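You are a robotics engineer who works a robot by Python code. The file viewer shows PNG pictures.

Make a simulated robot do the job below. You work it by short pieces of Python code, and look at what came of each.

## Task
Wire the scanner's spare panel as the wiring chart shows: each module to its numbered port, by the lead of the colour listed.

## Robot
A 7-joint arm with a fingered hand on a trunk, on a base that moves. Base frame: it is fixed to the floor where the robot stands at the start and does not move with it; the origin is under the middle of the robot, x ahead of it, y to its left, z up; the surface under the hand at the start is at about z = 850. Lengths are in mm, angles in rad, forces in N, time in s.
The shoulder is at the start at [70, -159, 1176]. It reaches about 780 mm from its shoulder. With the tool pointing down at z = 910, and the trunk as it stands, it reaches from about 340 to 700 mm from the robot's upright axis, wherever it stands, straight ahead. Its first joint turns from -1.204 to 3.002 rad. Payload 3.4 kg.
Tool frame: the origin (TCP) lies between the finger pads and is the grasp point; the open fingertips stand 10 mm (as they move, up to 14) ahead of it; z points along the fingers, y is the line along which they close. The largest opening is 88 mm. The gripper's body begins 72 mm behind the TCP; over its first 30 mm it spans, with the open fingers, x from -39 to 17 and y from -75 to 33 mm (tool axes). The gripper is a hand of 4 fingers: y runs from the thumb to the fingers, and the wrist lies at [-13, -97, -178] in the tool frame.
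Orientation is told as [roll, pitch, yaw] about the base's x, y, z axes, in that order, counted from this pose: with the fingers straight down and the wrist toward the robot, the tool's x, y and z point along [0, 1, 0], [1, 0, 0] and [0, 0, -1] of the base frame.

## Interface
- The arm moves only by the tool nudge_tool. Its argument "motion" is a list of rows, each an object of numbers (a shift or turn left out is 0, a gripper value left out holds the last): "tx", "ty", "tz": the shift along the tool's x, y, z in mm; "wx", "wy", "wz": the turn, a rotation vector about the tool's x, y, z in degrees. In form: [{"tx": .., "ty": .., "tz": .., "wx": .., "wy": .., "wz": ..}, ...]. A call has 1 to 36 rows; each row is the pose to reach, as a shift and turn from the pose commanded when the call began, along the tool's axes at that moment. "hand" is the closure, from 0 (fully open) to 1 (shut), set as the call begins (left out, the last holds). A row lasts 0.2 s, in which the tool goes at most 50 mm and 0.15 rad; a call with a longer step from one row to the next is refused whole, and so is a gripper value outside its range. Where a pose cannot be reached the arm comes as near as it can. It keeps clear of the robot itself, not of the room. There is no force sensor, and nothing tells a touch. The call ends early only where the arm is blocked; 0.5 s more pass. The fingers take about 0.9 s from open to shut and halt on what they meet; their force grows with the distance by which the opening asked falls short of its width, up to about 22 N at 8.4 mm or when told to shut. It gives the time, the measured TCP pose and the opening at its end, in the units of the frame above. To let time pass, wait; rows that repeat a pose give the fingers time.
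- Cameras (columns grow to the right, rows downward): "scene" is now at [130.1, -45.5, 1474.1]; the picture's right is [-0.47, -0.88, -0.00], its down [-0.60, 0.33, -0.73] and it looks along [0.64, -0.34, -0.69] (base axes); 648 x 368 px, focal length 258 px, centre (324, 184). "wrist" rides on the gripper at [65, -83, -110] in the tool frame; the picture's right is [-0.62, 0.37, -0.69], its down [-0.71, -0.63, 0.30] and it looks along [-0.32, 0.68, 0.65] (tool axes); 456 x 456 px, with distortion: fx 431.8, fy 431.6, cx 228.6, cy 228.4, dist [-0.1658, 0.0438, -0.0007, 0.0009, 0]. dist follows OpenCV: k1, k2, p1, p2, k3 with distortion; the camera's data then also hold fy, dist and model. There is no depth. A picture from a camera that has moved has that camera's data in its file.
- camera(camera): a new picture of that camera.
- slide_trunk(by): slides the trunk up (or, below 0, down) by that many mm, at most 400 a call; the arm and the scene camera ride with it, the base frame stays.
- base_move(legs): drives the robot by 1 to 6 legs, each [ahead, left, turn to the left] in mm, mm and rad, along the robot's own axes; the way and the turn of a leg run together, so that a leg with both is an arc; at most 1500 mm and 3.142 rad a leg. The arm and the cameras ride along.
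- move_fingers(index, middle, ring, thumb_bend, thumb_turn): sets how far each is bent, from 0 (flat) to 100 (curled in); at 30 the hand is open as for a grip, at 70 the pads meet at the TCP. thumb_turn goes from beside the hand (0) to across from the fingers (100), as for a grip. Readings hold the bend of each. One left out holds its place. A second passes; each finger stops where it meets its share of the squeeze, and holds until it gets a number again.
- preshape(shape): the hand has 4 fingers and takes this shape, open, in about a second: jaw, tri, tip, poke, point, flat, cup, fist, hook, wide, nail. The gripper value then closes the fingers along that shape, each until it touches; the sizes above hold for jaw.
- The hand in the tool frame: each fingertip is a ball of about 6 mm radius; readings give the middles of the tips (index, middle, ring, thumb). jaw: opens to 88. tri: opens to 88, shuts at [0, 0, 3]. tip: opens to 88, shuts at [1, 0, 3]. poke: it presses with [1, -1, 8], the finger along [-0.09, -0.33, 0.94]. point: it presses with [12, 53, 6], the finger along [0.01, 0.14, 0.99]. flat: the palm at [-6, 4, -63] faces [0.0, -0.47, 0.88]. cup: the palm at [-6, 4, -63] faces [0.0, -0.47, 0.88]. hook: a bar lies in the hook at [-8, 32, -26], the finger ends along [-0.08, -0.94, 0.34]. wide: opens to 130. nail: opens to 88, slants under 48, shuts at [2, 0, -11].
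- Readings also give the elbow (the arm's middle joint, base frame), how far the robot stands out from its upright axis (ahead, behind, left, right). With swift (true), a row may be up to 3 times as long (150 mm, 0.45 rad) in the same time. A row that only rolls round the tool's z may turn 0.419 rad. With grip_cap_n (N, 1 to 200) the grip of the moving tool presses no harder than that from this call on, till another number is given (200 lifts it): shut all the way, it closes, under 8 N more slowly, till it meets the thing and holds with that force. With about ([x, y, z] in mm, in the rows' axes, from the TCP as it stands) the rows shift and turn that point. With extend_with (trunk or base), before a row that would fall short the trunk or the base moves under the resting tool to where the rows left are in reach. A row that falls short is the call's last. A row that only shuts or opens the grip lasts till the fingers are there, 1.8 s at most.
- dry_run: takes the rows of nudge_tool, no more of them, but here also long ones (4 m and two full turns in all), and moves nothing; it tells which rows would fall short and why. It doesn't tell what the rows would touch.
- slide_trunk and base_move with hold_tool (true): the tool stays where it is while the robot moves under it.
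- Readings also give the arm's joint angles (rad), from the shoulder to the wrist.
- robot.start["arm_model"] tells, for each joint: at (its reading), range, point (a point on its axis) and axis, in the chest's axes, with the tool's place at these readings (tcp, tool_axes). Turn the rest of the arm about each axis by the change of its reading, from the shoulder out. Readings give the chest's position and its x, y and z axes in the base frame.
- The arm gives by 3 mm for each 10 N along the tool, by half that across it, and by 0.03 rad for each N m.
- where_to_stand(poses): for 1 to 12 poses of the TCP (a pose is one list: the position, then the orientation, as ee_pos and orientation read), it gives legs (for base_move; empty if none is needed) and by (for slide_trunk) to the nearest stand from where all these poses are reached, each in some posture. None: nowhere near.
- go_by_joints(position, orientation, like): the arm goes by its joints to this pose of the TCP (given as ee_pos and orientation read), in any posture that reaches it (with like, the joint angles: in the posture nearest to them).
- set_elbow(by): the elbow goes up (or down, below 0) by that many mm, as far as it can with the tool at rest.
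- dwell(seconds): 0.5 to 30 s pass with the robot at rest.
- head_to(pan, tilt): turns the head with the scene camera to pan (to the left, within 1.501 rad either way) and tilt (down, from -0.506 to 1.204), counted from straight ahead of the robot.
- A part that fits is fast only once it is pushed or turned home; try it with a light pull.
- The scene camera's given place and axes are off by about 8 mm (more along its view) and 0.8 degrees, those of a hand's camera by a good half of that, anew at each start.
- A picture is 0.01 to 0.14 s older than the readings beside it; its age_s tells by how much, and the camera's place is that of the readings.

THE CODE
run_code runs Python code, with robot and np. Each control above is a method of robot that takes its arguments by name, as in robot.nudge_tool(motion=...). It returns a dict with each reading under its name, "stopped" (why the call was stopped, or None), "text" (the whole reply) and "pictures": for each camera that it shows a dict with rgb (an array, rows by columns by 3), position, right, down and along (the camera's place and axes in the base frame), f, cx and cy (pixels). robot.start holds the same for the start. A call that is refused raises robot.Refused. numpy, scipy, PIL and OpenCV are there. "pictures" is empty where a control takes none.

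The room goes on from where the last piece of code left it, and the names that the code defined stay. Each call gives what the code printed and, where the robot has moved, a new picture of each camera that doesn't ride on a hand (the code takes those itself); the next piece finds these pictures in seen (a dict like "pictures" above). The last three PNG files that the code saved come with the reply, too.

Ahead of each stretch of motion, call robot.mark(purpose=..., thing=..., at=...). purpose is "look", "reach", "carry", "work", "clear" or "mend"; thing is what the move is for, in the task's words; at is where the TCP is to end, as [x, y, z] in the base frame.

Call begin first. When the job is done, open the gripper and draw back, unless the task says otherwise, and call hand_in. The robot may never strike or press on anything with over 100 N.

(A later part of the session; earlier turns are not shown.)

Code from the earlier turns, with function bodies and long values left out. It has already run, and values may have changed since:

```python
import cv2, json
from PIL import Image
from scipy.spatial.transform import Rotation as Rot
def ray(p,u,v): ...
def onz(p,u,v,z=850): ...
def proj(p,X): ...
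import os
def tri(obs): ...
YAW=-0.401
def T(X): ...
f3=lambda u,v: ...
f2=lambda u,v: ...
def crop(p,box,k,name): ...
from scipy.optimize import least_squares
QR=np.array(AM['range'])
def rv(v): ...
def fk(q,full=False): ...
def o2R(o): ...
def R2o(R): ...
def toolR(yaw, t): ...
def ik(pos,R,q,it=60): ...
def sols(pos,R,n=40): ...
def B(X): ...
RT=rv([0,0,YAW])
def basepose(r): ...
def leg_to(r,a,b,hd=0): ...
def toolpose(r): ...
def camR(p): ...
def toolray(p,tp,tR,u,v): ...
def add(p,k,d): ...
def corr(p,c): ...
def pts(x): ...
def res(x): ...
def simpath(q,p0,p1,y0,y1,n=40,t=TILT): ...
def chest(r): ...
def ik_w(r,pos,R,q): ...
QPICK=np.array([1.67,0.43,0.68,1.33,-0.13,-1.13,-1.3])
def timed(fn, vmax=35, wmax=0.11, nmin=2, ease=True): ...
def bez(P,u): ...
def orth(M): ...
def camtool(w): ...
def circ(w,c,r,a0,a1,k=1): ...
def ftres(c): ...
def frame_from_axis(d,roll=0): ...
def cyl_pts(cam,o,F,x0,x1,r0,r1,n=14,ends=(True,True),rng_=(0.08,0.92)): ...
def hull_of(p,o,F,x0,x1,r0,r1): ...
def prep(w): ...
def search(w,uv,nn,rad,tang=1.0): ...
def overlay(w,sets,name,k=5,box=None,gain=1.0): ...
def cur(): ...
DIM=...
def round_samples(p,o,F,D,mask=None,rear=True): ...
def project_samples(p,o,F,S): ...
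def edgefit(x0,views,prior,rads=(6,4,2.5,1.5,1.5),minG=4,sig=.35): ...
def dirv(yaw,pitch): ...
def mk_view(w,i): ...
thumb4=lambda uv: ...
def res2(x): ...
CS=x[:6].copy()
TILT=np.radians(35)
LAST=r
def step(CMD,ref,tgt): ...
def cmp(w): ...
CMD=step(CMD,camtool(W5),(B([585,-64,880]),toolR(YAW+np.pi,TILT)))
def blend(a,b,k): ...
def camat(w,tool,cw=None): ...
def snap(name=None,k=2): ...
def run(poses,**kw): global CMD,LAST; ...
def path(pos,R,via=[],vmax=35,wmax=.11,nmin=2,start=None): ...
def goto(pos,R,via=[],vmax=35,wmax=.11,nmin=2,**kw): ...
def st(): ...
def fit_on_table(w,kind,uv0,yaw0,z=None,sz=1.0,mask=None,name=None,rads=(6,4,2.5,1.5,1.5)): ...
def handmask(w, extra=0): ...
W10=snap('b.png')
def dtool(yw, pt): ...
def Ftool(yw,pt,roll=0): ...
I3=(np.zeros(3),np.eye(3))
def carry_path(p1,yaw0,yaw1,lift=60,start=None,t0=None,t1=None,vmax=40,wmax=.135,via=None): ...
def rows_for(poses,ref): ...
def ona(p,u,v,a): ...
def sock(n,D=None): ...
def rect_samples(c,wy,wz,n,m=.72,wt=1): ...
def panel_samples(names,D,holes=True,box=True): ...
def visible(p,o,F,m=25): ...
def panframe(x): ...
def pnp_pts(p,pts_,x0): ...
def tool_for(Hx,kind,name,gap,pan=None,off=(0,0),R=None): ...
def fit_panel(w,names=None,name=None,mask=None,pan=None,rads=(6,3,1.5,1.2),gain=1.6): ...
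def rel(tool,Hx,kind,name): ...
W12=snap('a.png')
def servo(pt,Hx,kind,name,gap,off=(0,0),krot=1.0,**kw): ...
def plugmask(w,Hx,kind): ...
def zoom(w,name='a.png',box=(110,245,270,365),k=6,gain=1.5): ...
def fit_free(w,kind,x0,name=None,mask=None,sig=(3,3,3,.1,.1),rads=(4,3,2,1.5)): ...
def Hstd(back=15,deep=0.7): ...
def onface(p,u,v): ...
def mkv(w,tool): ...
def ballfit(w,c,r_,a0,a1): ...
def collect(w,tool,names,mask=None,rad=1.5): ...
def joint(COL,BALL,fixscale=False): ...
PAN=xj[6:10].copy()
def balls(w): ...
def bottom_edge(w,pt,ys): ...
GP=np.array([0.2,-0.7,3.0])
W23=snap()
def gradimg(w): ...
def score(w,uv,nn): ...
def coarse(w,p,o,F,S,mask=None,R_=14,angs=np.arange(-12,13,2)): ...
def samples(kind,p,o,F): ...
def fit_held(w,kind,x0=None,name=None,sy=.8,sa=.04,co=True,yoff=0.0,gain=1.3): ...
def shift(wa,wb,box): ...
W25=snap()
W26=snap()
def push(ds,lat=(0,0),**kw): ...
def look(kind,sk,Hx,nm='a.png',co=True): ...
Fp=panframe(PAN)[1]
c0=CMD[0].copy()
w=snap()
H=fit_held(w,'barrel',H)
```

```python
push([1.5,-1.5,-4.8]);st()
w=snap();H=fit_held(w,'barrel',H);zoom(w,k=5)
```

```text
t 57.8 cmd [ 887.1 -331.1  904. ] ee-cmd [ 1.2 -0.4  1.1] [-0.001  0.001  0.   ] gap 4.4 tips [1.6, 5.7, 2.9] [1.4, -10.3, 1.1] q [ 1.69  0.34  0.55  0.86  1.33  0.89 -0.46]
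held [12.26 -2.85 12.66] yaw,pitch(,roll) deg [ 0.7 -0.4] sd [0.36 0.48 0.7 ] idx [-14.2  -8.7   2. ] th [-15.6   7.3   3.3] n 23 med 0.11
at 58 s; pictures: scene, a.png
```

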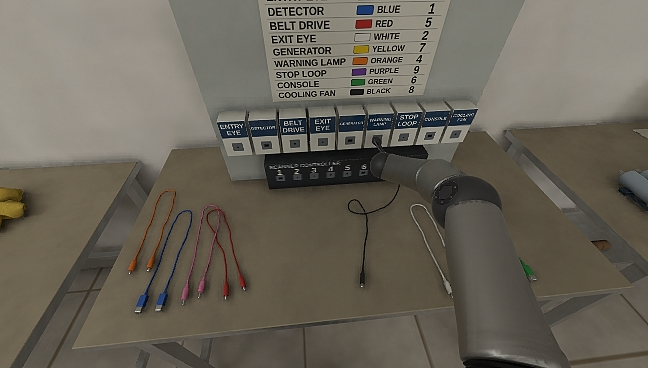

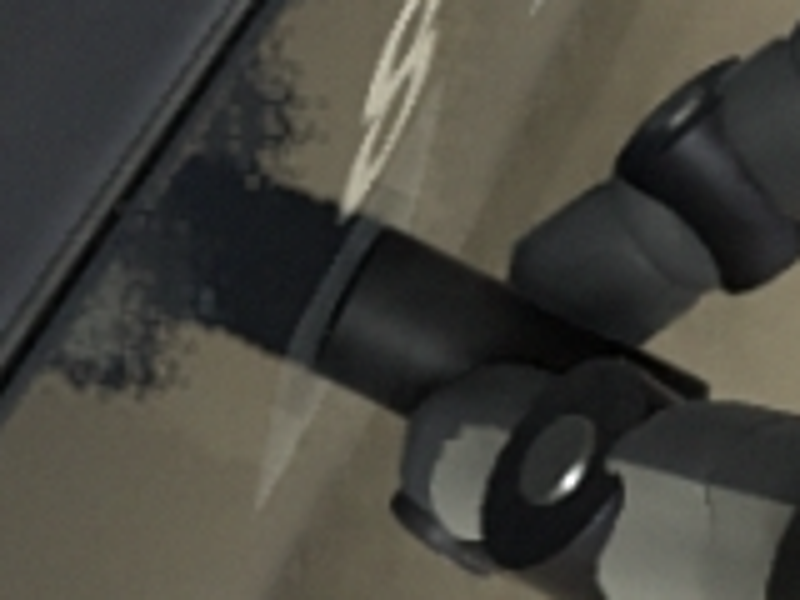

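```python
robot.mark(purpose='clear',thing='black plug in port 8',at=B([835,-331,945]).tolist())
c0=CMD[0].copy();R=CMD[1]
ps=[(c0+Fp[:,0]*1.0,R),(c0+Fp[:,0]*1.0,R)]
ps+=path(c0+Fp@[-45,0,32],R,via=[c0+Fp@[-8,0,14]],vmax=20,start=ps[-1])
run(ps,hand=0.62);st()
W30=snap('a.png');pt=fit_panel(W30,mask=lambda uv:np.hypot(uv[:,0]-75,uv[:,1]-292)>0)
CH=np.array([0,0,1175.])
def feas(pos,yaw,q0):
    q,e=ik(np.array(pos,float)-CH,toolR(yaw,TILT),q0,it=80)
    return q,(np.minimum(q-QR[:,0],QR[:,1]-q).min() if e<1e-3 else -1)
QINS=np.array([1.7,0.35,0.55,0.9,1.3,0.9,-0.45])
for nm,z,yaw,q0,xs in [('pick180',858,np.pi,QPICK,(280,340,400,460,520)),('pick230',858,np.radians(230),QPICK,(280,340,400,460)),('pick130',858,np.radians(130),QPICK,(340,400,460,520)),('port',904,0,QINS,(620,660,700)),('mod',1036,0,QINS,(620,660,700))]:
    print(nm,'y:',list(range(-550,351,100)))
    for x_ in xs:
        row=[]
        for y_ in range(-550,351,100):
            q,m=feas([x_,y_,z],yaw,q0);row.append('%5.2f'%m)
        print(' ',x_,' '.join(row))
```

```text
t 59.7 cmd [ 842.1 -331.1  936. ] ee-cmd [-0.7  0.4 -2.8] [-0.001  0.001  0.002] gap 32.8 tips [-0.1, 22.7, 2.6] [-0.2, -24.0, 2.9] q [ 1.94  0.46  0.47  1.28  1.21  0.96 -0.26]
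panel ['p7', 'p8', 'p9'] tool corr [ 0.08  1.05 -0.68] [-0.     0.     0.001] sd [0.14 0.1  0.28] n 91 med 0.07
pick180 y: [-550, -450, -350, -250, -150, -50, 50, 150, 250, 350]
  280 -1.00  0.33  0.58  0.79  0.62  0.57  0.64  0.48  0.18 -1.00
  340 -1.00 -1.00  0.48  0.73  0.87  0.82  0.72  0.45  0.14 -1.00
  400 -1.00 -1.00  0.27  0.57  0.78  0.87  0.64  0.37 -1.00 -1.00
  460 -1.00 -1.00 -1.00  0.28  0.55  0.70  0.50  0.15 -1.00 -1.00
  520 -1.00 -1.00 -1.00 -1.00 -1.00 -1.00 -1.00 -1.00 -1.00 -1.00
pick230 y: [-550, -450, -350, -250, -150, -50, 50, 150, 250, 350]
  280  0.33  0.44  0.55  0.68  0.71  0.63  0.37  0.08 -1.00 -1.00
  340 -1.00  0.34  0.44  0.54  0.61  0.58  0.33 -1.00 -1.00 -1.00
  400 -1.00 -1.00  0.28  0.37  0.42  0.42  0.20 -1.00 -1.00 -1.00
  460 -1.00 -1.00 -1.00  0.08  0.13 -1.00 -1.00 -1.00 -1.00 -1.00
pick130 y: [-550, -450, -350, -250, -150, -50, 50, 150, 250, 350]
  340 -1.00  0.53  0.70  0.54  0.49  0.37  0.39  0.52  0.39 -1.00
  400 -1.00 -1.00  0.86  0.94  0.71  0.60  0.61  0.70  0.35 -1.00
  460 -1.00 -1.00  0.71  1.07  0.97  0.86  0.87  0.61  0.28 -1.00
  520 -1.00 -1.00 -1.00  0.87  1.14  0.99  0.77  0.50  0.17 -1.00
port y: [-550, -450, -350, -250, -150, -50, 50, 150, 250, 350]
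  620  0.81  1.04  0.99  0.80  0.59  0.36  0.07 -1.00 -1.00 -1.00
  660 -1.00  0.93  0.92  0.75  0.54  0.30 -1.00 -1.00 -1.00 -1.00
  700 -1.00  0.44  0.83  0.67  0.47  0.16 -1.00 -1.00 -1.00 -1.00
mod y: [-550, -450, -350, -250, -150, -50, 50, 150, 250, 350]
  620  0.82  0.68  0.67  0.71  0.68  0.44  0.15 -1.00 -1.00 -1.00
  660  0.59  0.86  0.80  0.82  0.62  0.37  0.03 -1.00 -1.00 -1.00
  700 -1.00  0.71  0.91  0.75  0.54  0.27 -1.00 -1.00 -1.00 -1.00
at 60 s; pictures: scene, a.png
```

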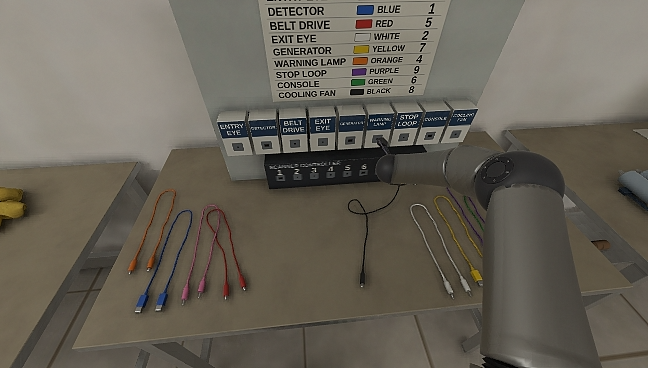

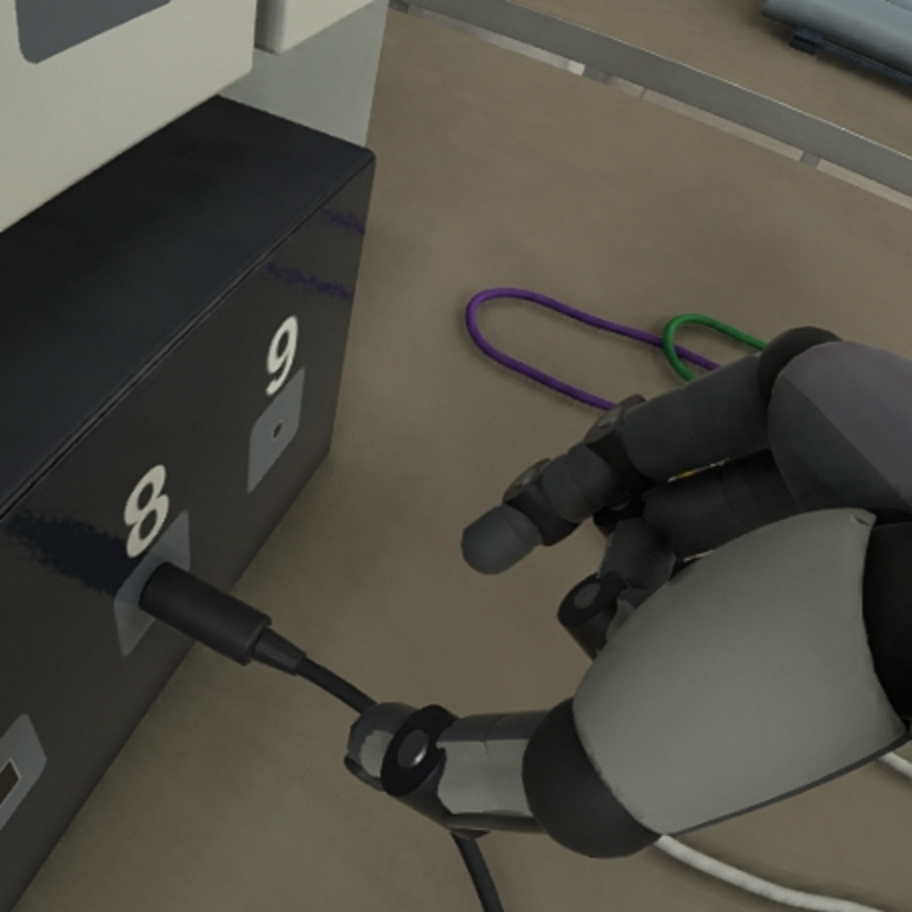

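```python
def fit_seated(w,pt,kind,sk,keys,name=None,mask=None,sl=.1):
    p=camat(w,pt);o,F=panframe(PAN);D0=DIM[kind]
    def fn(x):
        D=dict(D0);D.update(zip(keys,x[5:]));oo=o+F@(sock(sk)+x[:3]);Fq=F@frame_from_axis(dirv(x[3],x[4]))
        S=round_samples(p,oo,Fq,D);S=[(a,b,c and a[0]<-0.01,d) for a,b,c,d in S]
        return p,oo,Fq,S
    x0=np.r_[0,0,0,0,0,[D0[k] for k in keys]]
    x,sd,info=edgefit(x0,[(w,fn,mask or handmask(w))],lambda x:(x-x0)/np.r_[.1,sl,sl,.03,.03,[1]*len(keys)],rads=(3,2,1.5,1.5))
    print('seated',x[:3].round(2),np.degrees(x[3:5]).round(1),dict(zip(keys,x[5:].round(2))),info[0]['n'],round(info[0]['med'],2))
    if name:overlay(w,[(info[0]['uv'],(255,0,0))],name,6,gain=1.5)
    return x
fit_seated(W30,pt,'barrel','p8',['rb','lb','rs0','rs1'],'a.png');fit_seated(W30,pt,'barrel','p8',[],sl=3)
P4=seen['scene'];pc=corr(P4,CS)
for n,uv in dict(bk2=(362,279),wh1=(447,287),wh2=(465,287)).items():print(n,T(onz(pc,*uv,854)).round(1))
crop(P4,(320,170,520,320),5,'b.png')
```

```text
seated [ 0.01  0.2  -0.1 ] [-2.7  0.5] {'rb': np.float64(5.79), 'lb': np.float64(25.97), 'rs0': np.float64(2.02), 'rs1': np.float64(1.18)} 44 0.12
seated [ 0.01  0.1  -0.46] [-2.4  0.7] {} 44 0.12
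bk2 [ 569.5 -151.9  854. ]
wh1 [ 529.  -354.4  854. ]
wh2 [ 524.6 -398.2  854. ]
at 60 s; pictures: a.png, b.png
```

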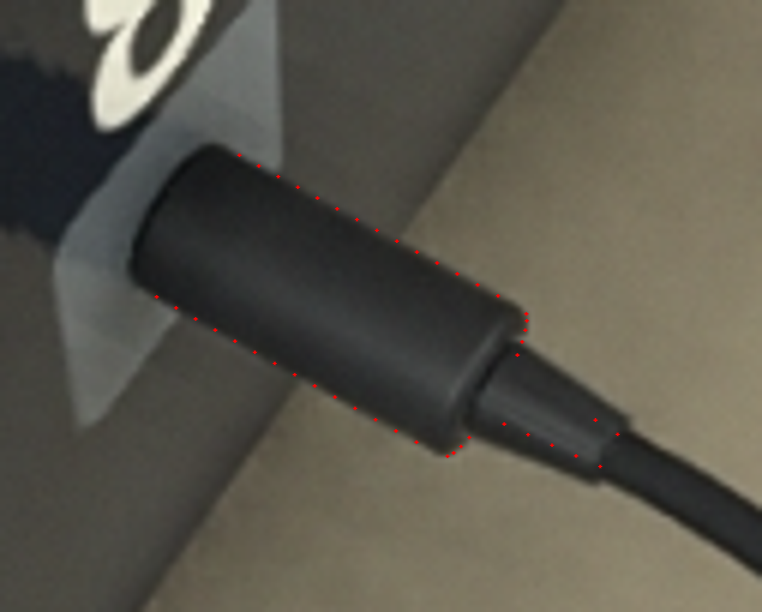

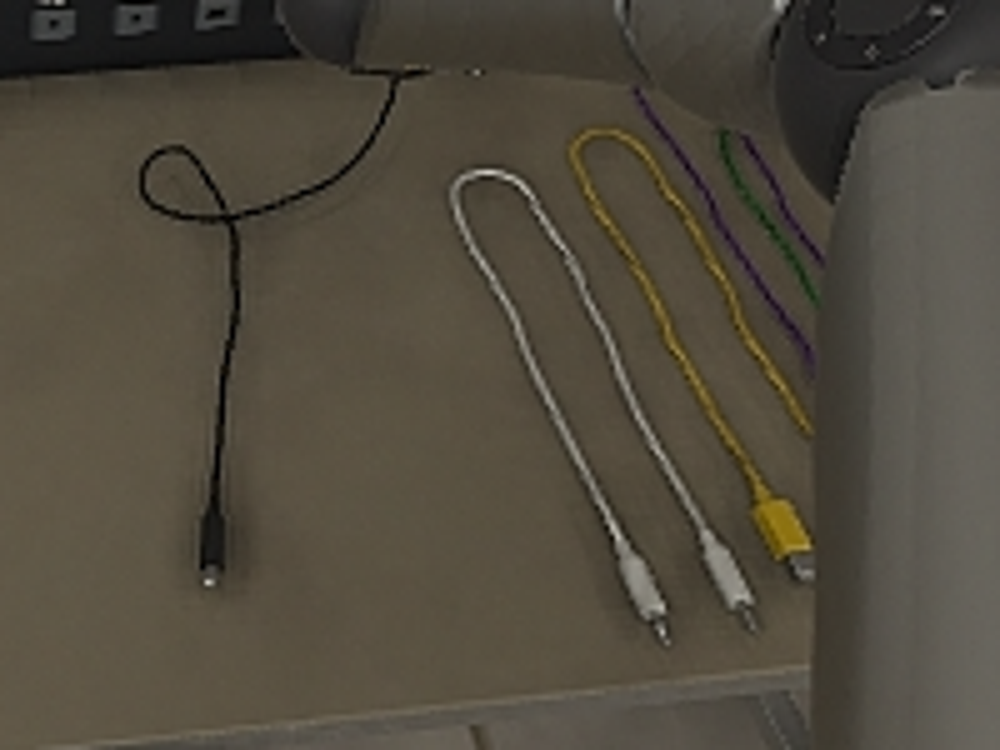

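```python
DIM['barrel'].update(rb=5.8,lb=25.9)
ROLL=0.04
def pick_pose(G,yaw,short=0,up=0,roll=None):
    R=rv(dirv(YAW+yaw,0)*(ROLL if roll is None else roll))@toolR(YAW+yaw,TILT)
    return B(G)-R@GP-R[:,2]*short+[0,0,up],R
def yaw_of(R):
    d=RT.T@R@dtool(0,TILT);y=np.arctan2(d[1],d[0]);return y+2*np.pi if y<-1.3 else y
def turn_path(p1,R1,via,start=None,vmax=42,wmax=.138,ya=None,yb=None):
    p0,Ra=start or CMD;y0=yaw_of(Ra) if ya is None else ya;y1=yaw_of(R1) if yb is None else yb
    e0=Rot.from_matrix(toolR(YAW+y0,TILT).T@Ra).as_rotvec();e1=Rot.from_matrix(toolR(YAW+y1,TILT).T@R1).as_rotvec()
    return timed(lambda u:(bez([p0,*via,p1],u),toolR(YAW+y0+(y1-y0)*u,TILT)@rv(e0*(1-u)+e1*u)),vmax,wmax)
def check(ps,show=True):
    t=robot.dry_run(motion=rows_for(ps,CMD))['text'];ok='every row is in reach' in t
    q=np.array(LAST['joint angles']);m=9
    for p_,R_ in ps:q,e=ik_w(LAST,p_,R_,q);m=min(m,np.minimum(q-QR[:,0],QR[:,1]-q).min())
    if show or not ok:print(len(ps),'rows;',t.split('\n')[0],'| model end q',q.round(2),'margin',round(m,2))
    return ok
def base_now():
    c,C=chest(LAST);return T(c)[:2]
def base_to(a,b,hd=0):
    global LAST,CMD
    c0,C0=chest(LAST);rr=dict(LAST);rr['robot x, y, heading']=[c0[0],c0[1],0]
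    r=robot.base_move(legs=[leg_to(rr,a,b,hd)]);LAST=r
    if r['stopped']:print('STOPPED',r['text'])
    c1,C1=chest(r);h=np.arctan2(C1[1,0],C1[0,0])-np.arctan2(C0[1,0],C0[0,0]);M=rv([0,0,h])
    pn=np.r_[c1[:2],c0[2]]+M@(CMD[0]-c0);CMD=(pn,M@CMD[1])
    print('base at',base_now().round(1),'heading',round(np.arctan2(C1[1,0],C1[0,0])-YAW,4))
print(base_now())
WH1=np.array([531,-356,857.]);stand=np.array([230,55.])
sh=B([*(stand-base_now()),0])
p1,R1=pick_pose(WH1,np.pi,short=55,up=8)
ps=turn_path(p1-sh,R1,[CMD[0]+B([-90,0,60]),p1-sh+B([40,0,70])])
print(T(p1-sh))
if check(ps):
    robot.mark(purpose='reach',thing='white lead, first plug',at=B(WH1).tolist())
    run(ps);st();base_to(*stand);st();w=snap('a.png')
```

```text
[179.681 -23.639]
[ 514.112 -432.044  912.33 ]
25 rows; every row is in reach | model end q [ 2.    0.92  0.09  1.05 -0.24 -1.66 -1.92] margin 0.29
t 65.1 cmd [ 514.1 -432.   912.3] ee-cmd [-0.6  0.6  0.2] [ 0.    -0.001  0.002] gap 32.8 tips [-0.1, 22.7, 2.6] [-0.5, -22.8, 3.1] q [ 2.01  0.92  0.08  1.07 -0.25 -1.65 -1.92]
base at [230.9  55.4] heading 0.0013
t 66.6 cmd [ 564.6 -353.4  912.3] ee-cmd [-0.1  1.1 -1.3] [-0.001 -0.001  0.001] gap 32.8 tips [-0.1, 22.7, 2.6] [-0.5, -22.8, 3.1] q [ 2.01  0.92  0.08  1.07 -0.25 -1.65 -1.91]
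at 67 s; pictures: scene, a.png
```

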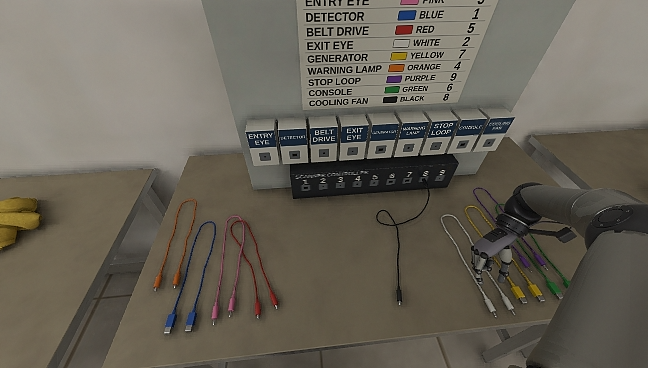

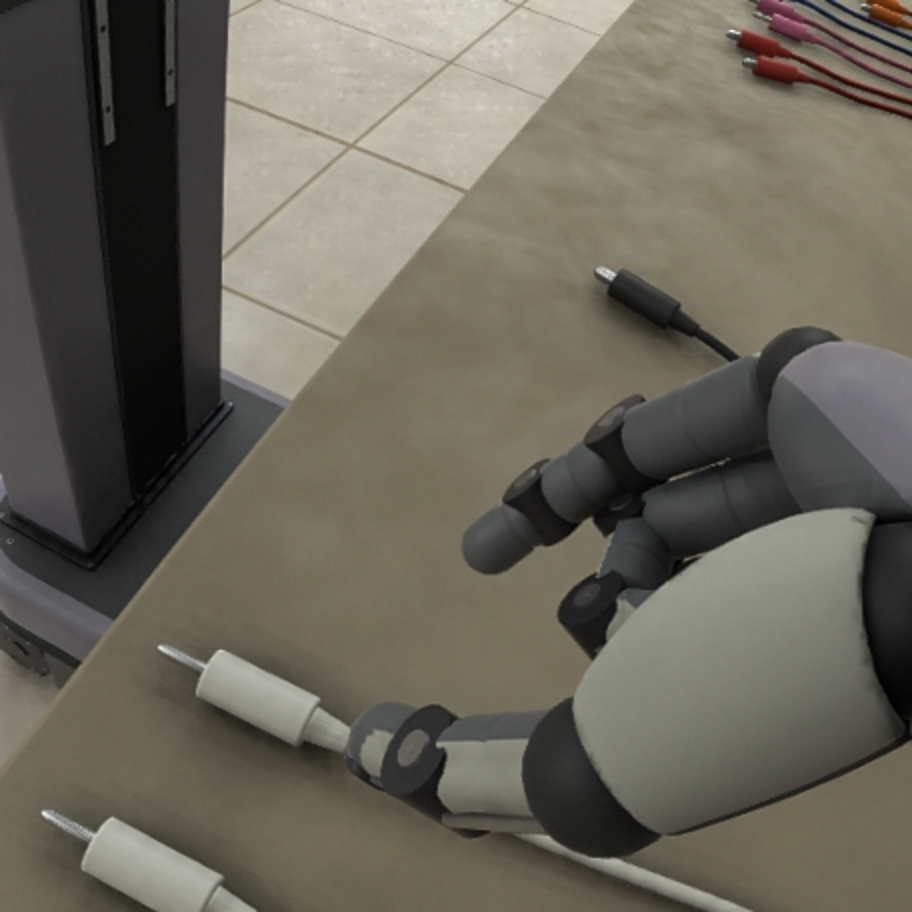

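```python
WA=w
xb=fit_on_table(w,'barrel',f2(615,282),np.pi+.1,z=856.5,sz=4)
DIM['jack'].update(rb=6.2,lb=26,rp=1.75,lp=13,rs0=4.0,rs1=2.6)
def fit_dims(w,kind,uv0,yaw0,keys,zt,name=None,mask=None):
    p=camat(w,w['tool']);D0=DIM[kind];o=T(onz(p,*uv0,zt+D0['rb']));x0=np.r_[o[:2],yaw0,[D0[k] for k in keys]]
    def fn(x):
        D=dict(D0);D.update(zip(keys,x[3:]));o=B([x[0],x[1],zt+D['rb']]);F=frame_from_axis(dirv(YAW+x[2],0));return p,o,F,round_samples(p,o,F,D)
    x,sd,info=edgefit(x0,[(w,fn,mask)],lambda x:(x-x0)/np.r_[10,10,.3,[1.]*len(keys)],rads=(5,4,2.5,1.5,1.5))
    if name:overlay(w,[(info[0]['uv'],(255,0,0))],name,7)
    print(x[:3],dict(zip(keys,x[3:].round(2))),info[0]['n'],round(info[0]['med'],2));return x
ks=['rb','lb','rp','lp','rs0','rs1']
xa=fit_dims(w,'jack',f2(211,675),np.pi,ks,850.7,'a.png',handmask(w));xb=fit_dims(w,'jack',f2(98,845),np.pi,ks,850.7,'b.png')
```

```text
plug [ 559.712 -150.084  854.606    2.904    0.001] n 71 med 0.13
[ 516.458 -358.925    3.15 ] {'rb': np.float64(5.98), 'lb': np.float64(25.06), 'rp': np.float64(0.97), 'lp': np.float64(13.72), 'rs0': np.float64(4.24), 'rs1': np.float64(2.67)} 72 0.12
[ 517.15  -403.08     3.151] {'rb': np.float64(5.96), 'lb': np.float64(25.37), 'rp': np.float64(1.04), 'lp': np.float64(13.7), 'rs0': np.float64(4.17), 'rs1': np.float64(2.83)} 59 0.11
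at 67 s; pictures: a.png, b.png
```

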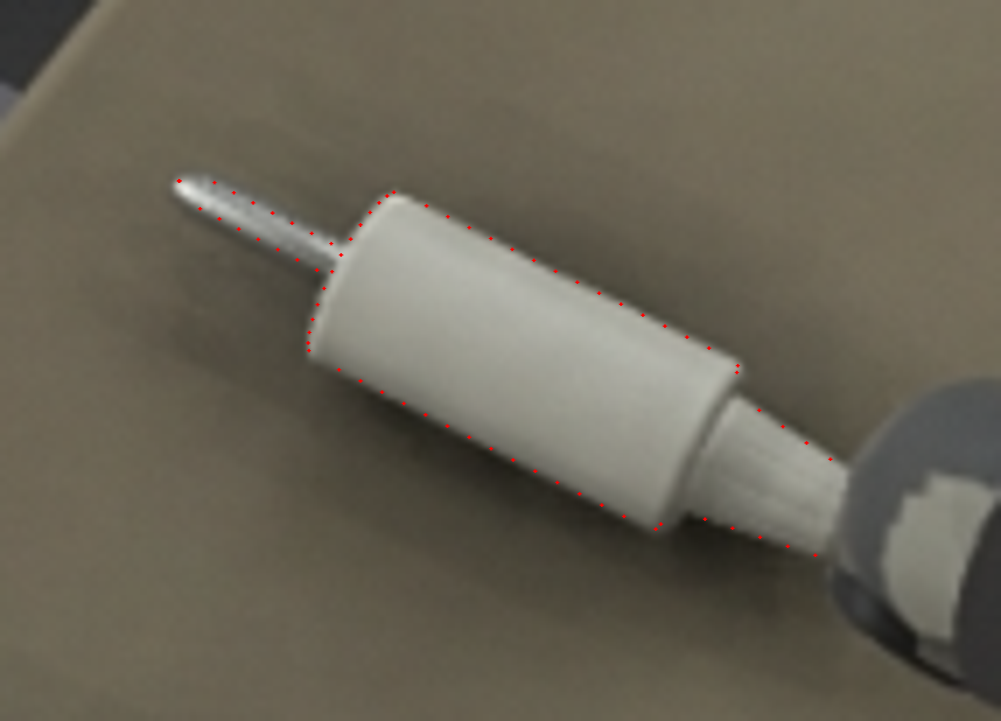

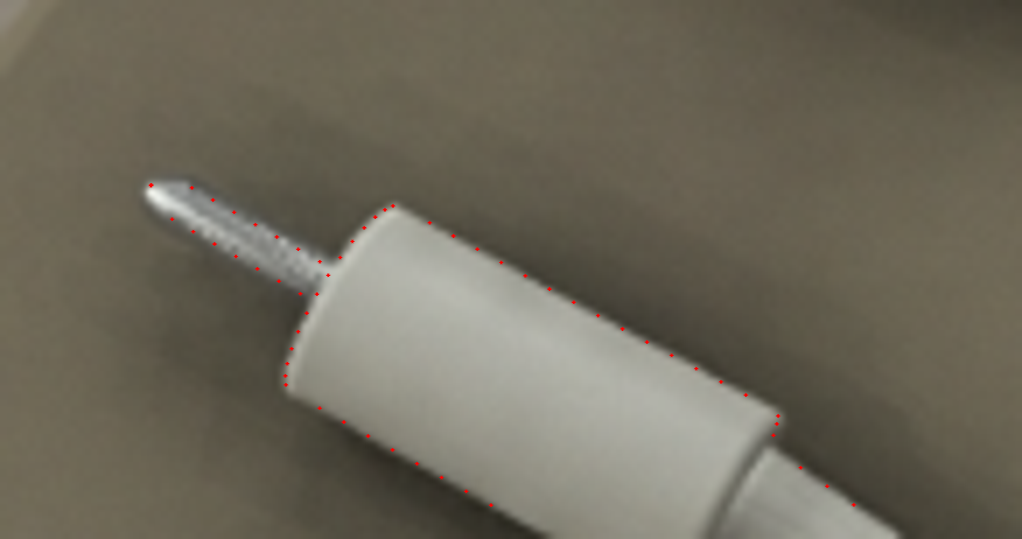

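```python
DIM['jack'].update(rb=5.97,lb=25.2,rp=1.75,lp=13.9,rs0=4.2,rs1=2.7,pinw=0.15)
def round_samples(p,o,F,D,mask=None,rear=True):
    cam=p['position']
    prim=[(-D['lb'],0,D['rb'],D['rb']),(0,D['lp']-2.2,D['rp'],D['rp']),(-D['lb']-D['ls'],-D['lb'],D['rs1'],D['rs0'])]
    H=[hull_of(p,o,F,*q_) for q_ in prim];S=[]
    for i,q_ in enumerate(prim):
        for P,Tn in cyl_pts(cam,o,F,*q_,n=[16,6,6][i],ends=[(rear,True),(False,False),(False,False)][i]):
            uv=proj(p,o+F@P)[0];ok=True
            for j in range(3):
                if j!=i and cv2.pointPolygonTest(H[j],(float(uv[0]),float(uv[1])),True)>-1.5 and not (i==0 and j==1 and (F.T@(cam-o))[0]<0): ok=False
            S.append((P,Tn,ok,[1,D.get('pinw',.4),.4][i]))
    c=F.T@(cam-o-F[:,0]*D['lp']);ph=np.arctan2(c[2],c[1])+(0 if c[0]<0 else np.pi);re_=max(D['rp']-1.3,.3)
    for a in ph+np.array([-.5,0,.5]): S.append((np.array([D['lp'],re_*np.cos(a),re_*np.sin(a)]),np.array([0,-np.sin(a),np.cos(a)]),True,.25))
    return S
ZG=855.3
def descend(x,back=16,zg=None):
    G=x[:3]-dirv(x[3],0)*back;G[2]=ZG if zg is None else zg;p1,R1=pick_pose(G,x[3])
    goto(p1,R1,via=[p1+[0,0,22]],vmax=17,wmax=.1);st()
def shut(cap=9,n=6):
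    run([CMD]*n,hand=1.0,grip_cap_n=cap);st()
descend(np.r_[xa[:2],856.6,xa[2]])
WB=snap();WB['tool']=blend(CMD,toolpose(LAST),.9)
x=fit_on_table(WB,'jack',proj(camat(WB,WB['tool']),B([*xa[:2],856.6]))[0],xa[2],z=856.6,sz=4,mask=handmask(WB),name='b.png')
print('tips over axis',[round((WB['tool'][0]+WB['tool'][1]@b)[2]-x[2],1) for b in balls(WB)])
shut();WC=snap();H=fit_held(WC,'jack',name='a.png');fit_held(WC,'jack',sy=10)
```

```text
t 68.2 cmd [ 534.3 -358.   857.6] ee-cmd [0.4 1.1 2.3] [ 0.006  0.001 -0.   ] gap 33.0 tips [1.4, 22.1, 3.8] [-0.5, -22.8, 3.1] q [ 1.88  0.96  0.1   1.08 -0.25 -1.54 -1.99]
plug [ 516.953 -360.209  857.931    3.15    -0.004] n 73 med 0.24
tips over axis [np.float64(-1.3), np.float64(-0.3)]
t 70.3 cmd [ 534.3 -358.   857.6] ee-cmd [-0.8  0.6  2.3] [ 0.005  0.003 -0.001] gap 9.0 tips [1.2, 9.7, 3.0] [-0.3, -10.0, 2.3] q [ 1.88  0.96  0.1   1.08 -0.25 -1.54 -1.99]
held [13.44 -0.91 10.28] yaw,pitch(,roll) deg [0.3 0.7] sd [0.25 0.31 0.4 ] idx [-14.1 -10.7  -1.2] th [-15.9   9.   -1.5] n 45 med 0.21
held [13.57 -1.1  10.03] yaw,pitch(,roll) deg [0.3 0.6] sd [0.25 0.3  0.39] idx [-14.1 -10.9  -1.5] th [-15.8   8.8  -1.8] n 45 med 0.2
at 70 s; pictures: scene, b.png, a.png
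```

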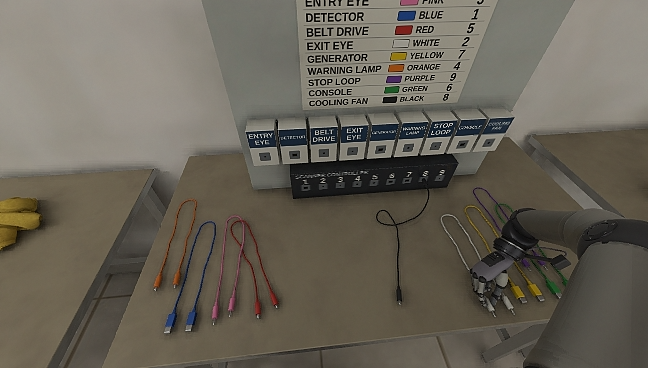

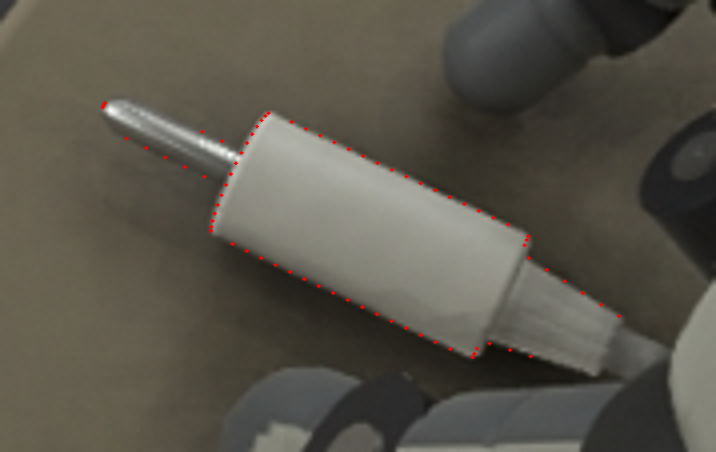

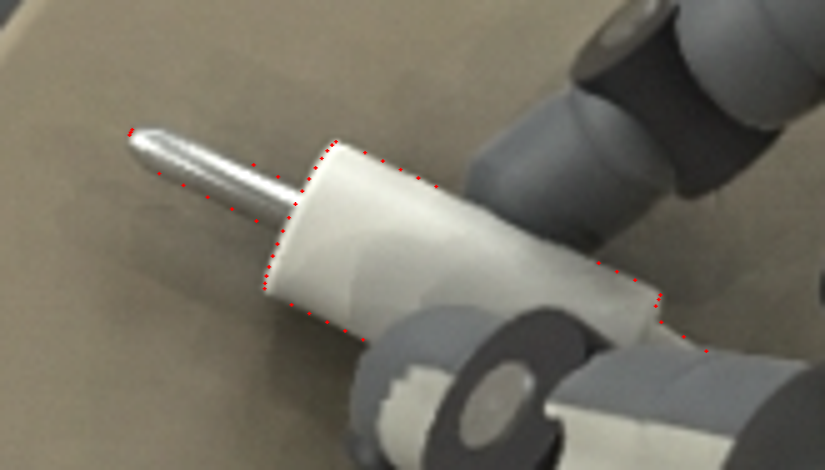

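```python
def ball_img(w,i,show=None):
    p=camat(w,I3);X=np.array(w['r']['fingertips'][i]);c=proj(p,X)[0];r_=[15.3,21.5][i//3]
    a=np.radians(np.linspace(*([(170,262),(165,290)][i//3]),26));nn=np.c_[np.cos(a),np.sin(a)]
    sh=np.array([(u,v) for u in np.arange(-6,6.1,.5) for v in np.arange(-6,6.1,.5)])
    sc=score(w,(c+r_*nn)[None]+sh[:,None],nn[None])*np.exp(-.5*(sh**2).sum(1)/12**2);c=c+sh[sc.argmax()]
    for rad in (2,1.5):
        d,g=search(w,c+r_*nn,nn,rad);P=c+(r_+d)[:,None]*nn;ok=g>3
        c=least_squares(lambda x:(np.linalg.norm(P[ok]-x,axis=1)-r_),c,loss='cauchy',f_scale=.4).x
    if show is not None:show+=[(c+r_*nn,(255,0,0))]
    return c
UP=Ftool(0,TILT)[:,2]
def tips_y(w,show=None):
    p=camat(w,I3);out=[]
    for i,X0 in ((0,np.array([.7,0,3.6])),(3,np.array([.2,0,2.0]))):
        o,d=ray(p,*ball_img(w,i,show));out.append(o+d*((X0-o)@UP)/(d@UP))
    return out
tiles=[]
for n,w in [('W10',W10),('W12',W12),('W23',W23),('W25',W25),('W26',W26),('WC',WC)]:
    sh_=[];a,b=tips_y(w,sh_);kind='jack' if w is WC else 'barrel'
    x=fit_held(w,kind,sy=10);F=Ftool(*x[3:]);mid=(a+b)/2
    print(n,a.round(1),b.round(1),'mid in plug',(F.T@(mid-x[:3])).round(2))
    overlay(w,sh_,'t.png',4,box=[170,265,270,365],gain=1.4);tiles.append(np.array(Image.open('t.png')))
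os.remove('t.png');Image.fromarray(np.vstack([np.hstack(tiles[:3]),np.hstack(tiles[3:])])).save('a.png')
```

```text
held [11.47 -2.01 13.09] yaw,pitch(,roll) deg [-1.9 -0.7] sd [0.27 0.32 0.42] idx [-14.4  -9.3   2.3] th [-13.9   9.7   3.3] n 41 med 0.12
W10 [0.8 7.6 3.6] [  0.3 -10.8   2. ] mid in plug [-14.82   0.07   2.3 ]
held [11.61 -2.75 12.78] yaw,pitch(,roll) deg [-1.1 -0.5] sd [0.39 0.54 0.8 ] idx [-13.9 -10.7   0.7] th [-14.7   8.    2.5] n 41 med 0.1
W12 [0.9 7.9 3.7] [  0.3 -10.4   2.1] mid in plug [-14.71  -1.22   1.89]
held [11.84 -2.45 14.12] yaw,pitch(,roll) deg [0.7 3.5] sd [0.32 0.39 0.51] idx [-15.   -9.6   1.8] th [-16.    9.7   3.2] n 43 med 0.12
W23 [0.7 6.6 3.6] [  0.3 -13.3   2.1] mid in plug [-15.9    0.69   1.77]
held [12.69 -3.4  12.93] yaw,pitch(,roll) deg [-1.5  0.3] sd [0.24 0.27 0.36] idx [-15.2  -9.9   0.2] th [-16.7   9.6   1.3] n 47 med 0.12
W25 [1.  7.1 3.8] [ -0.  -13.6   1.8] mid in plug [-15.81   0.25   1.21]
held [12.45 -3.75 13.07] yaw,pitch(,roll) deg [-1.3  1.1] sd [0.22 0.26 0.35] idx [-14.8  -9.4   0.5] th [-16.6   9.2   1.3] n 46 med 0.11
W26 [0.9 6.4 3.8] [ -0.1 -13.4   1.8] mid in plug [-15.77   0.1    1.22]
held [13.57 -1.1  10.03] yaw,pitch(,roll) deg [0.3 0.6] sd [0.25 0.3  0.39] idx [-14.1 -10.9  -1.5] th [-15.8   8.8  -1.8] n 45 med 0.2
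WC [ 0.5 10.1  3.4] [-0.  -9.3  1.9] mid in plug [-15.14  -1.62  -1.76]
at 70 s; pictures: a.png
```

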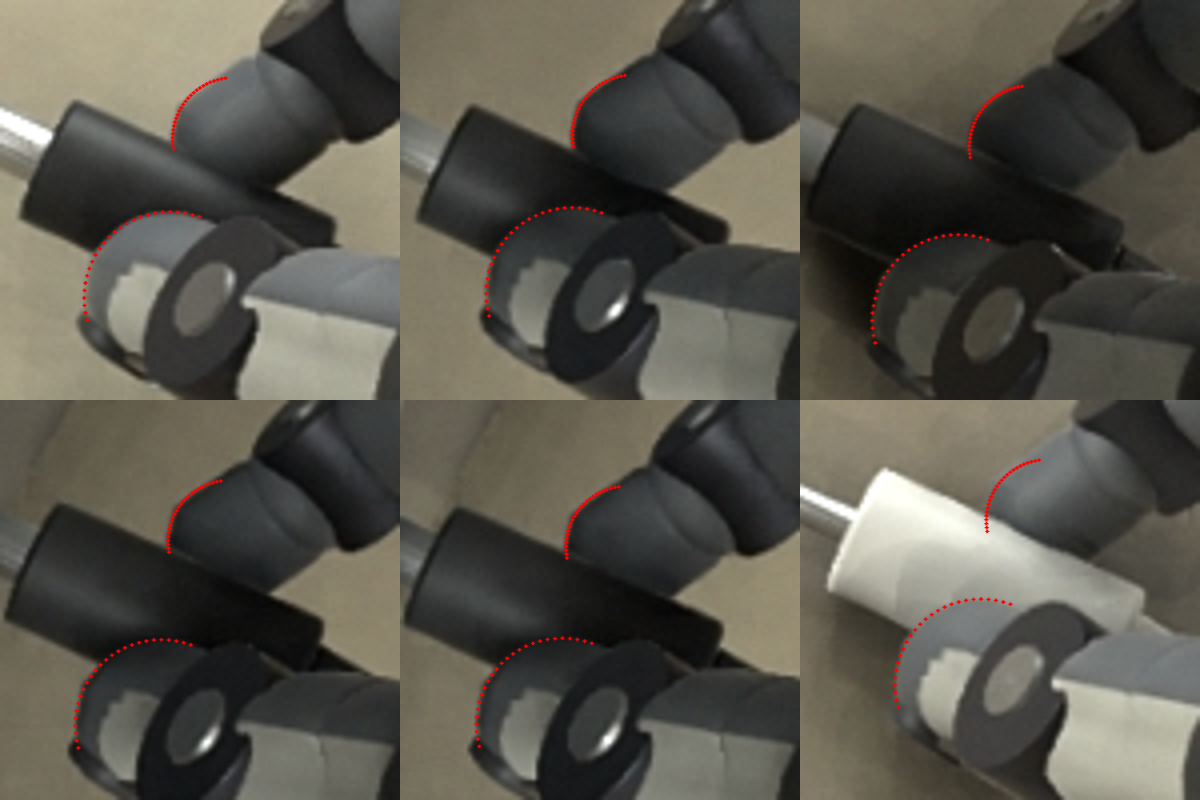

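```python
DIM['jack'].update(rb=6.09,lb=25.7,lp=14.2,rs0=4.28,rs1=2.75)
Y0={'barrel':0.0,'jack':0.0,'usb':0.0}
def fit_held(w,kind,x0=None,name=None,sy=.25,sa=.04,co=True,gain=1.3):
    p=camat(w,I3);sh_=[];a,b=tips_y(w,sh_);mid=(a+b)/2;mk=handmask(w,-1.0)
    if x0 is None:
        x0=np.r_[mid+Ftool(0,TILT)@[16,0,-1.0],0,TILT]
        if kind=='usb':x0=np.r_[x0,-ROLL]
    xa=x0.copy()
    if co:
        F=Ftool(*x0[3:]);o2,F2=coarse(w,p,x0[:3],F,samples(kind,p,x0[:3],F),mk,R_=10,angs=np.arange(-8,9,2));d=F2[:,0]
        xa[:5]=np.r_[o2,np.arcsin(d[1]),np.arctan2(d[2],d[0])]
    def fn(x):
        F=Ftool(*x[3:]);return p,x[:3],F,samples(kind,p,x[:3],F)
    def prior(x):
        F=Ftool(*x[3:]);e=F.T@(mid-x[:3]);return np.r_[(e[0]+15)/5,(e[1]-Y0[kind])/sy,(e[2]-1.5)/2.5,(x[3]-x0[3])/sa,(x[4]-x0[4])/(2*sa),(x[5:]-x0[5:])/.1]
    x,sd,info=edgefit(xa,[(w,fn,mk)],prior,rads=(2.5,2,1.5,1.5))
    F=Ftool(*x[3:])
    print('held',x[:3].round(2),'yaw,pitch(,roll)',np.degrees([x[3],x[4]-TILT,*x[5:]]).round(1),'mid in plug',(F.T@(mid-x[:3])).round(1),'span',round(a[1]-b[1],1),'n',info[0]['n'],'med',round(info[0]['med'],2))
    if name:overlay(w,[(info[0]['uv'],(255,0,0))]+[(s_[0],(0,255,0)) for s_ in sh_],name,5,gain=gain)
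    return x
H=fit_held(WC,'jack');fit_held(WC,'jack',sy=10)
def carry(Hx,kind,sk,gap,v1,v2,back=45,upz=12,**kw):
    p1,R1=tool_for(Hx,kind,sk,gap);Fp=panframe(PAN)[1]
    via=[CMD[0]+[0,0,90],B(v1),B(v2),p1+Fp@[-back,0,upz]]
    return turn_path(p1,R1,via,**kw),p1
ps,p1=carry(H,'jack','p2',9,[680,-340,990],[800,-60,980])
for p_,R_ in ps[::3]:print(T(p_).round(),round(np.degrees(yaw_of(R_))),T(p_+R_@[-13,-97,-178]).round())
if check(ps):
    robot.mark(purpose='carry',thing='white lead, first plug to port 2',at=tool_for(H,'jack','p2',-14)[0].tolist())
    run(ps);st()
    w=snap('b.png');H=fit_held(w,'jack',H,name='a.png');pt=fit_panel(w,mask=plugmask(w,H,'jack'));e=rel(pt,H,'jack','p2')
```

```text
held [12.45  0.55 12.33] yaw,pitch(,roll) [0.3 0.7] mid in plug [-15.6   0.    0.7] span 19.4 n 45 med 0.24
held [12.4   0.58 12.39] yaw,pitch(,roll) [0.4 0.8] mid in plug [-15.6   0.    0.8] span 19.4 n 45 med 0.21
[ 535. -358.  866.] 177 [ 643. -455. 1008.]
[ 559. -349.  912.] 155 [ 622. -480. 1053.]
[ 610. -314.  944.] 132 [ 616. -460. 1085.]
[ 671. -252.  960.] 108 [ 618. -390. 1100.]
[ 731. -175.  961.] 85 [ 627. -280. 1100.]
[781. -99. 950.] 62 [ 643. -155. 1089.]
[818. -40. 931.] 39 [ 670.  -37. 1069.]
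[847. -10. 912.] 15 [ 712.   53. 1049.]
[865.  -5. 904.] 0 [ 750.   91. 1041.]
25 rows; every row is in reach | model end q [ 1.65  0.09  0.94  1.17  1.1   1.43 -0.11] margin 0.33
t 75.9 cmd [865.2  -5.2 903.9] ee-cmd [-0.7  0.9  0.1] [0.003 0.    0.001] gap 8.1 tips [1.2, 9.7, 3.0] [-0.3, -10.0, 2.3] q [ 1.67  0.08  0.91  1.18  1.13  1.42 -0.09]
held [12.5   0.21 12.86] yaw,pitch(,roll) [-2.4 -7.6] mid in plug [-15.7   0.3   3.4] span 19.9 n 44 med 0.14
panel ['p1', 'p2', 'p3', 'p4', 'p5', 'p6', 'p7', 'p8', 'p9'] tool corr [-0.05  0.28 -0.09] [ 0.001 -0.002  0.   ] sd [0.04 0.04 0.12] n 354 med 0.09
tip rel socket (in,left,up) [-9.15  1.68  1.66] axis left,up deg [2.7 8.3] roll -0.2
at 76 s; pictures: scene, b.png, a.png
```

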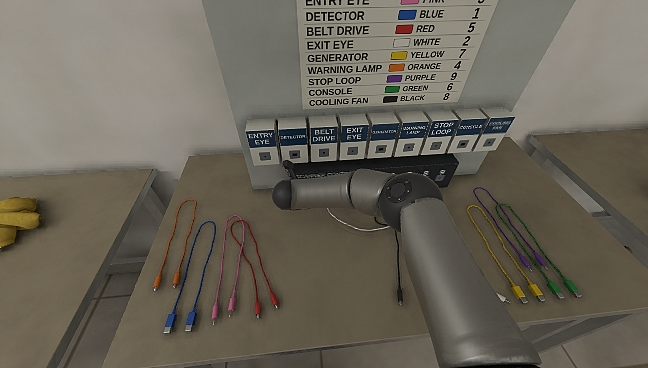

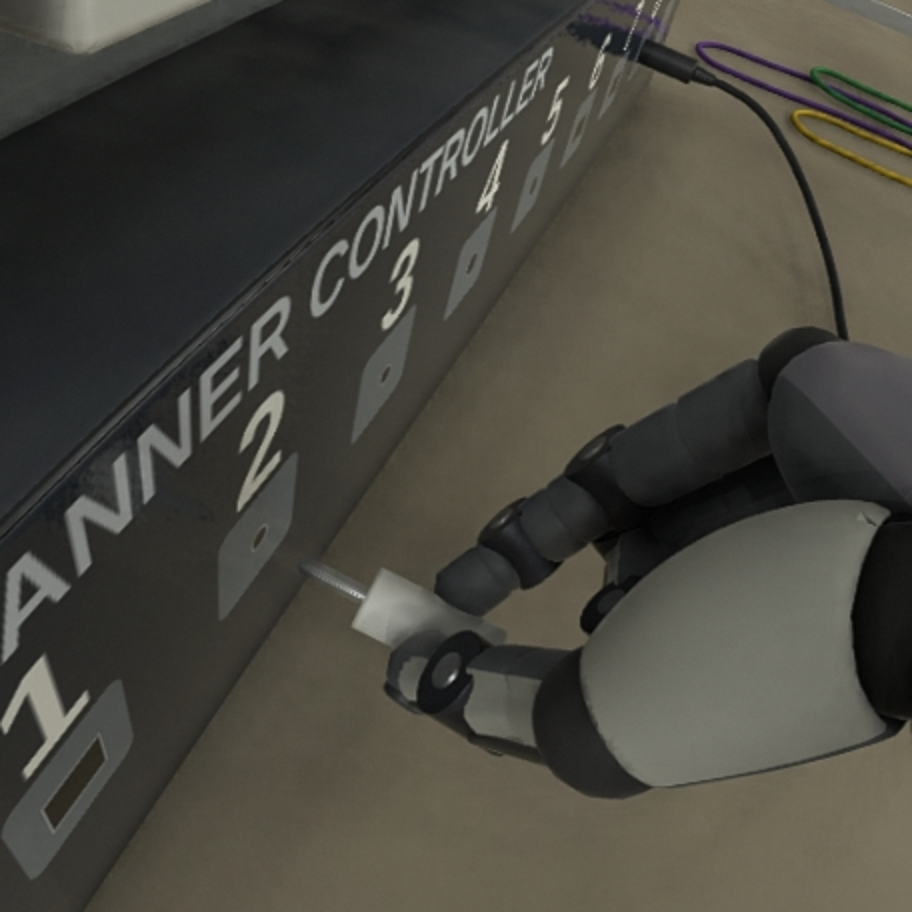

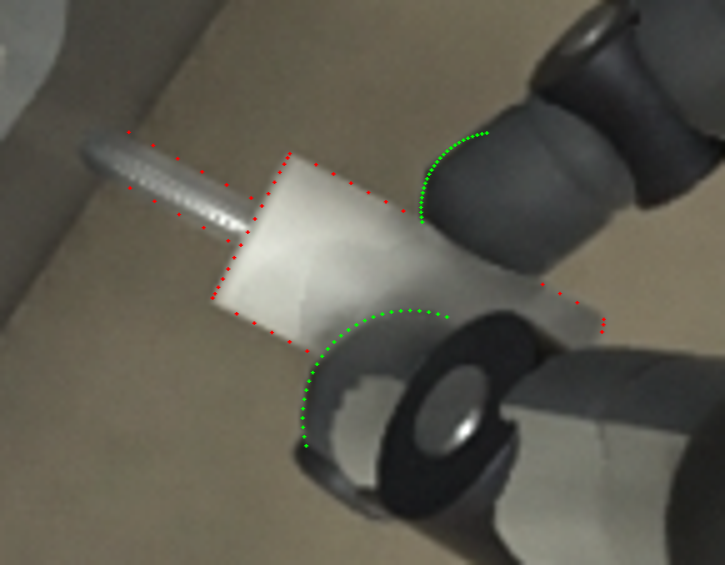

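```python
WD=w
Ha=fit_held(w,'jack',H,sy=10,sa=.2,co=False);rel(pt,Ha,'jack','p2')
Hb=fit_held(w,'jack',H,sy=.25,sa=.2,co=False);rel(pt,Hb,'jack','p2')
ims=[np.clip(q_['rgb']*g,0,255).astype(np.uint8)[262:372,140:275] for q_,g in ((WC,1.2),(WD,1.7))]
Image.fromarray(np.hstack(ims)).resize((1890,770),Image.BICUBIC).save('a.png')
print(tips_y(WC),tips_y(WD))
```

```text
held [12.16  0.68 13.51] yaw,pitch(,roll) [-2.4 -7.4] mid in plug [-15.6   0.8   4.1] span 19.9 n 44 med 0.12
tip rel socket (in,left,up) [-9.04  1.22  0.89] axis left,up deg [2.7 8.2] roll -0.2
held [12.53  0.21 12.84] yaw,pitch(,roll) [-2.3 -7.7] mid in plug [-15.7   0.3   3.4] span 19.9 n 44 med 0.13
tip rel socket (in,left,up) [-9.15  1.68  1.71] axis left,up deg [2.7 8.4] roll -0.2
[array([ 0.463, 10.137,  3.434]), array([-0.007, -9.259,  1.855])] [array([ 0.356, 10.443,  3.359]), array([ 0.009, -9.413,  1.866])]
at 76 s; pictures: a.png
```

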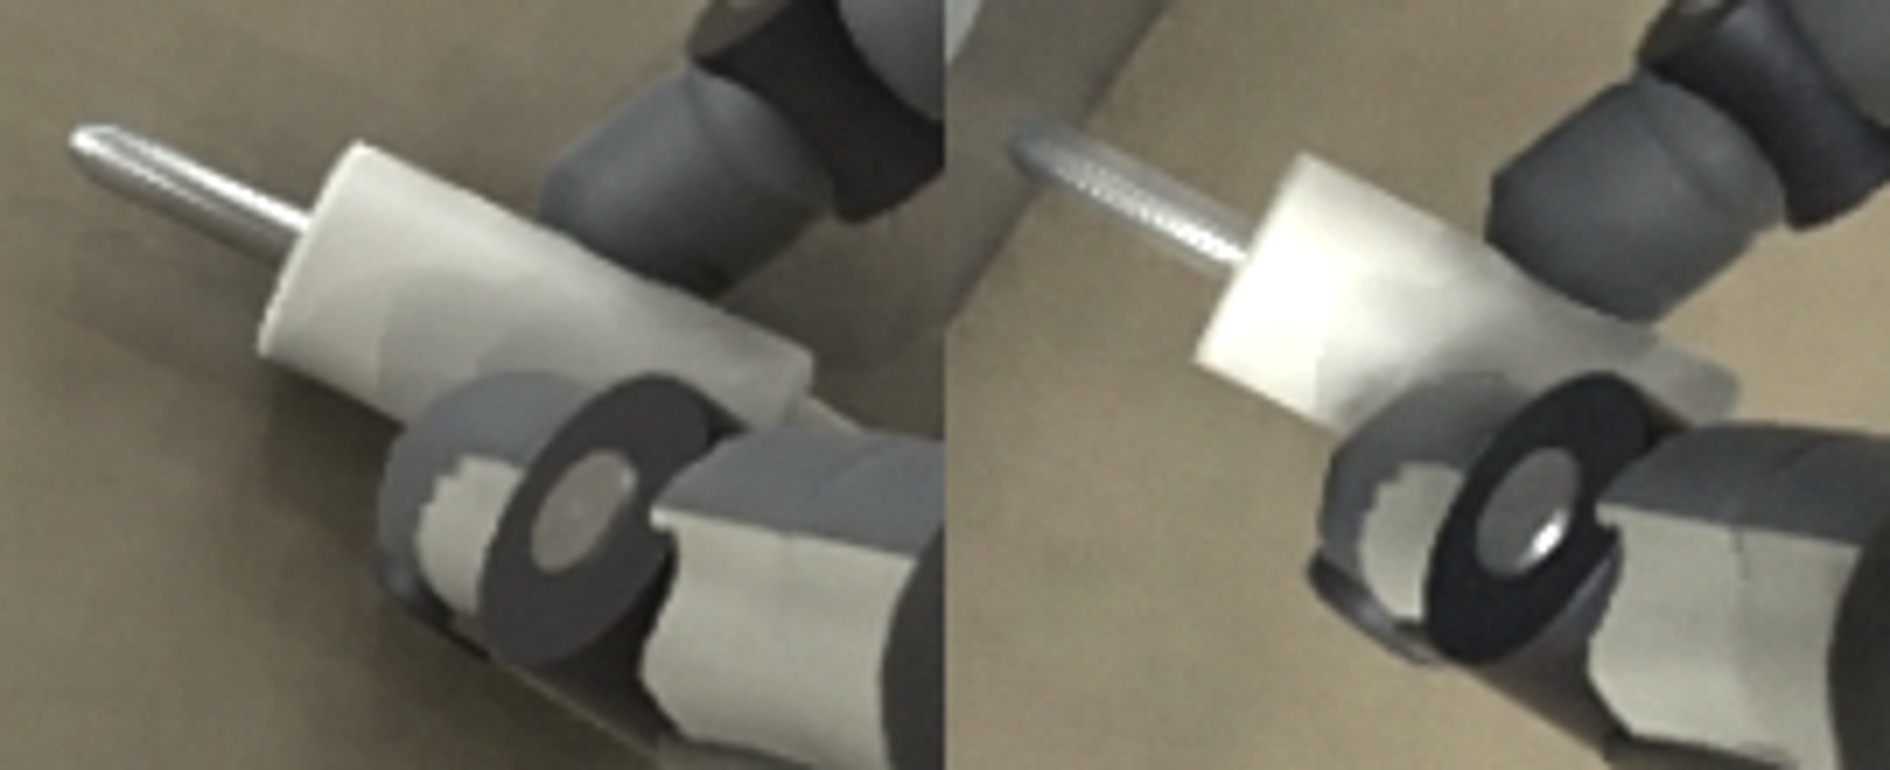

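```python
def servo(pt,Hx,kind,name,gap,off=(0,0),kyaw=1.0,kpit=.0,kroll=0.,**kw):
    o,F=panframe(PAN);Rr=F.T@pt[1]@Ftool(*Hx[3:]);d=Rr[:,0]
    R1=F@rv([-kroll*np.arcsin(Rr[2,1]),kpit*d[2],-kyaw*d[1]])@F.T@pt[1]
    p1,R1=tool_for(Hx,kind,name,gap,off=off,R=R1)
    tg=step(CMD,pt,(p1,R1));ax=F[:,0];dl=(tg[0]-CMD[0])@ax
    return goto(*tg,via=[tg[0]-ax*dl*.6],**kw)
H=Hb
robot.mark(purpose='work',thing='white plug into port 2',at=B([889,-6,905]).tolist())
servo(pt,H,'jack','p2',1.2,kyaw=.8,vmax=4,nmin=3);st()
H,pt,e=look('jack','p2',H)
```

```text
t 77.4 cmd [873.1  -5.7 902.2] ee-cmd [-0.6  0.6  1.4] [-0.002  0.003  0.   ] gap 8.1 tips [1.2, 9.7, 3.0] [-0.3, -10.0, 2.3] q [ 1.64  0.04  0.91  1.09  1.15  1.42 -0.12]
held [12.52  0.22 12.84] yaw,pitch(,roll) [-2.1 -7.8] mid in plug [-15.6   0.3   3.5] span 19.8 n 42 med 0.25
panel ['p1', 'p2', 'p3', 'p4', 'p5', 'p6', 'p7', 'p8', 'p9'] tool corr [-0.49  0.19 -0.2 ] [-0.002 -0.    -0.   ] sd [0.04 0.06 0.15] n 355 med 0.14
tip rel socket (in,left,up) [-1.61 -0.31  0.34] axis left,up deg [0.4 8.4] roll -0.5
at 77 s; pictures: scene, a.png
```

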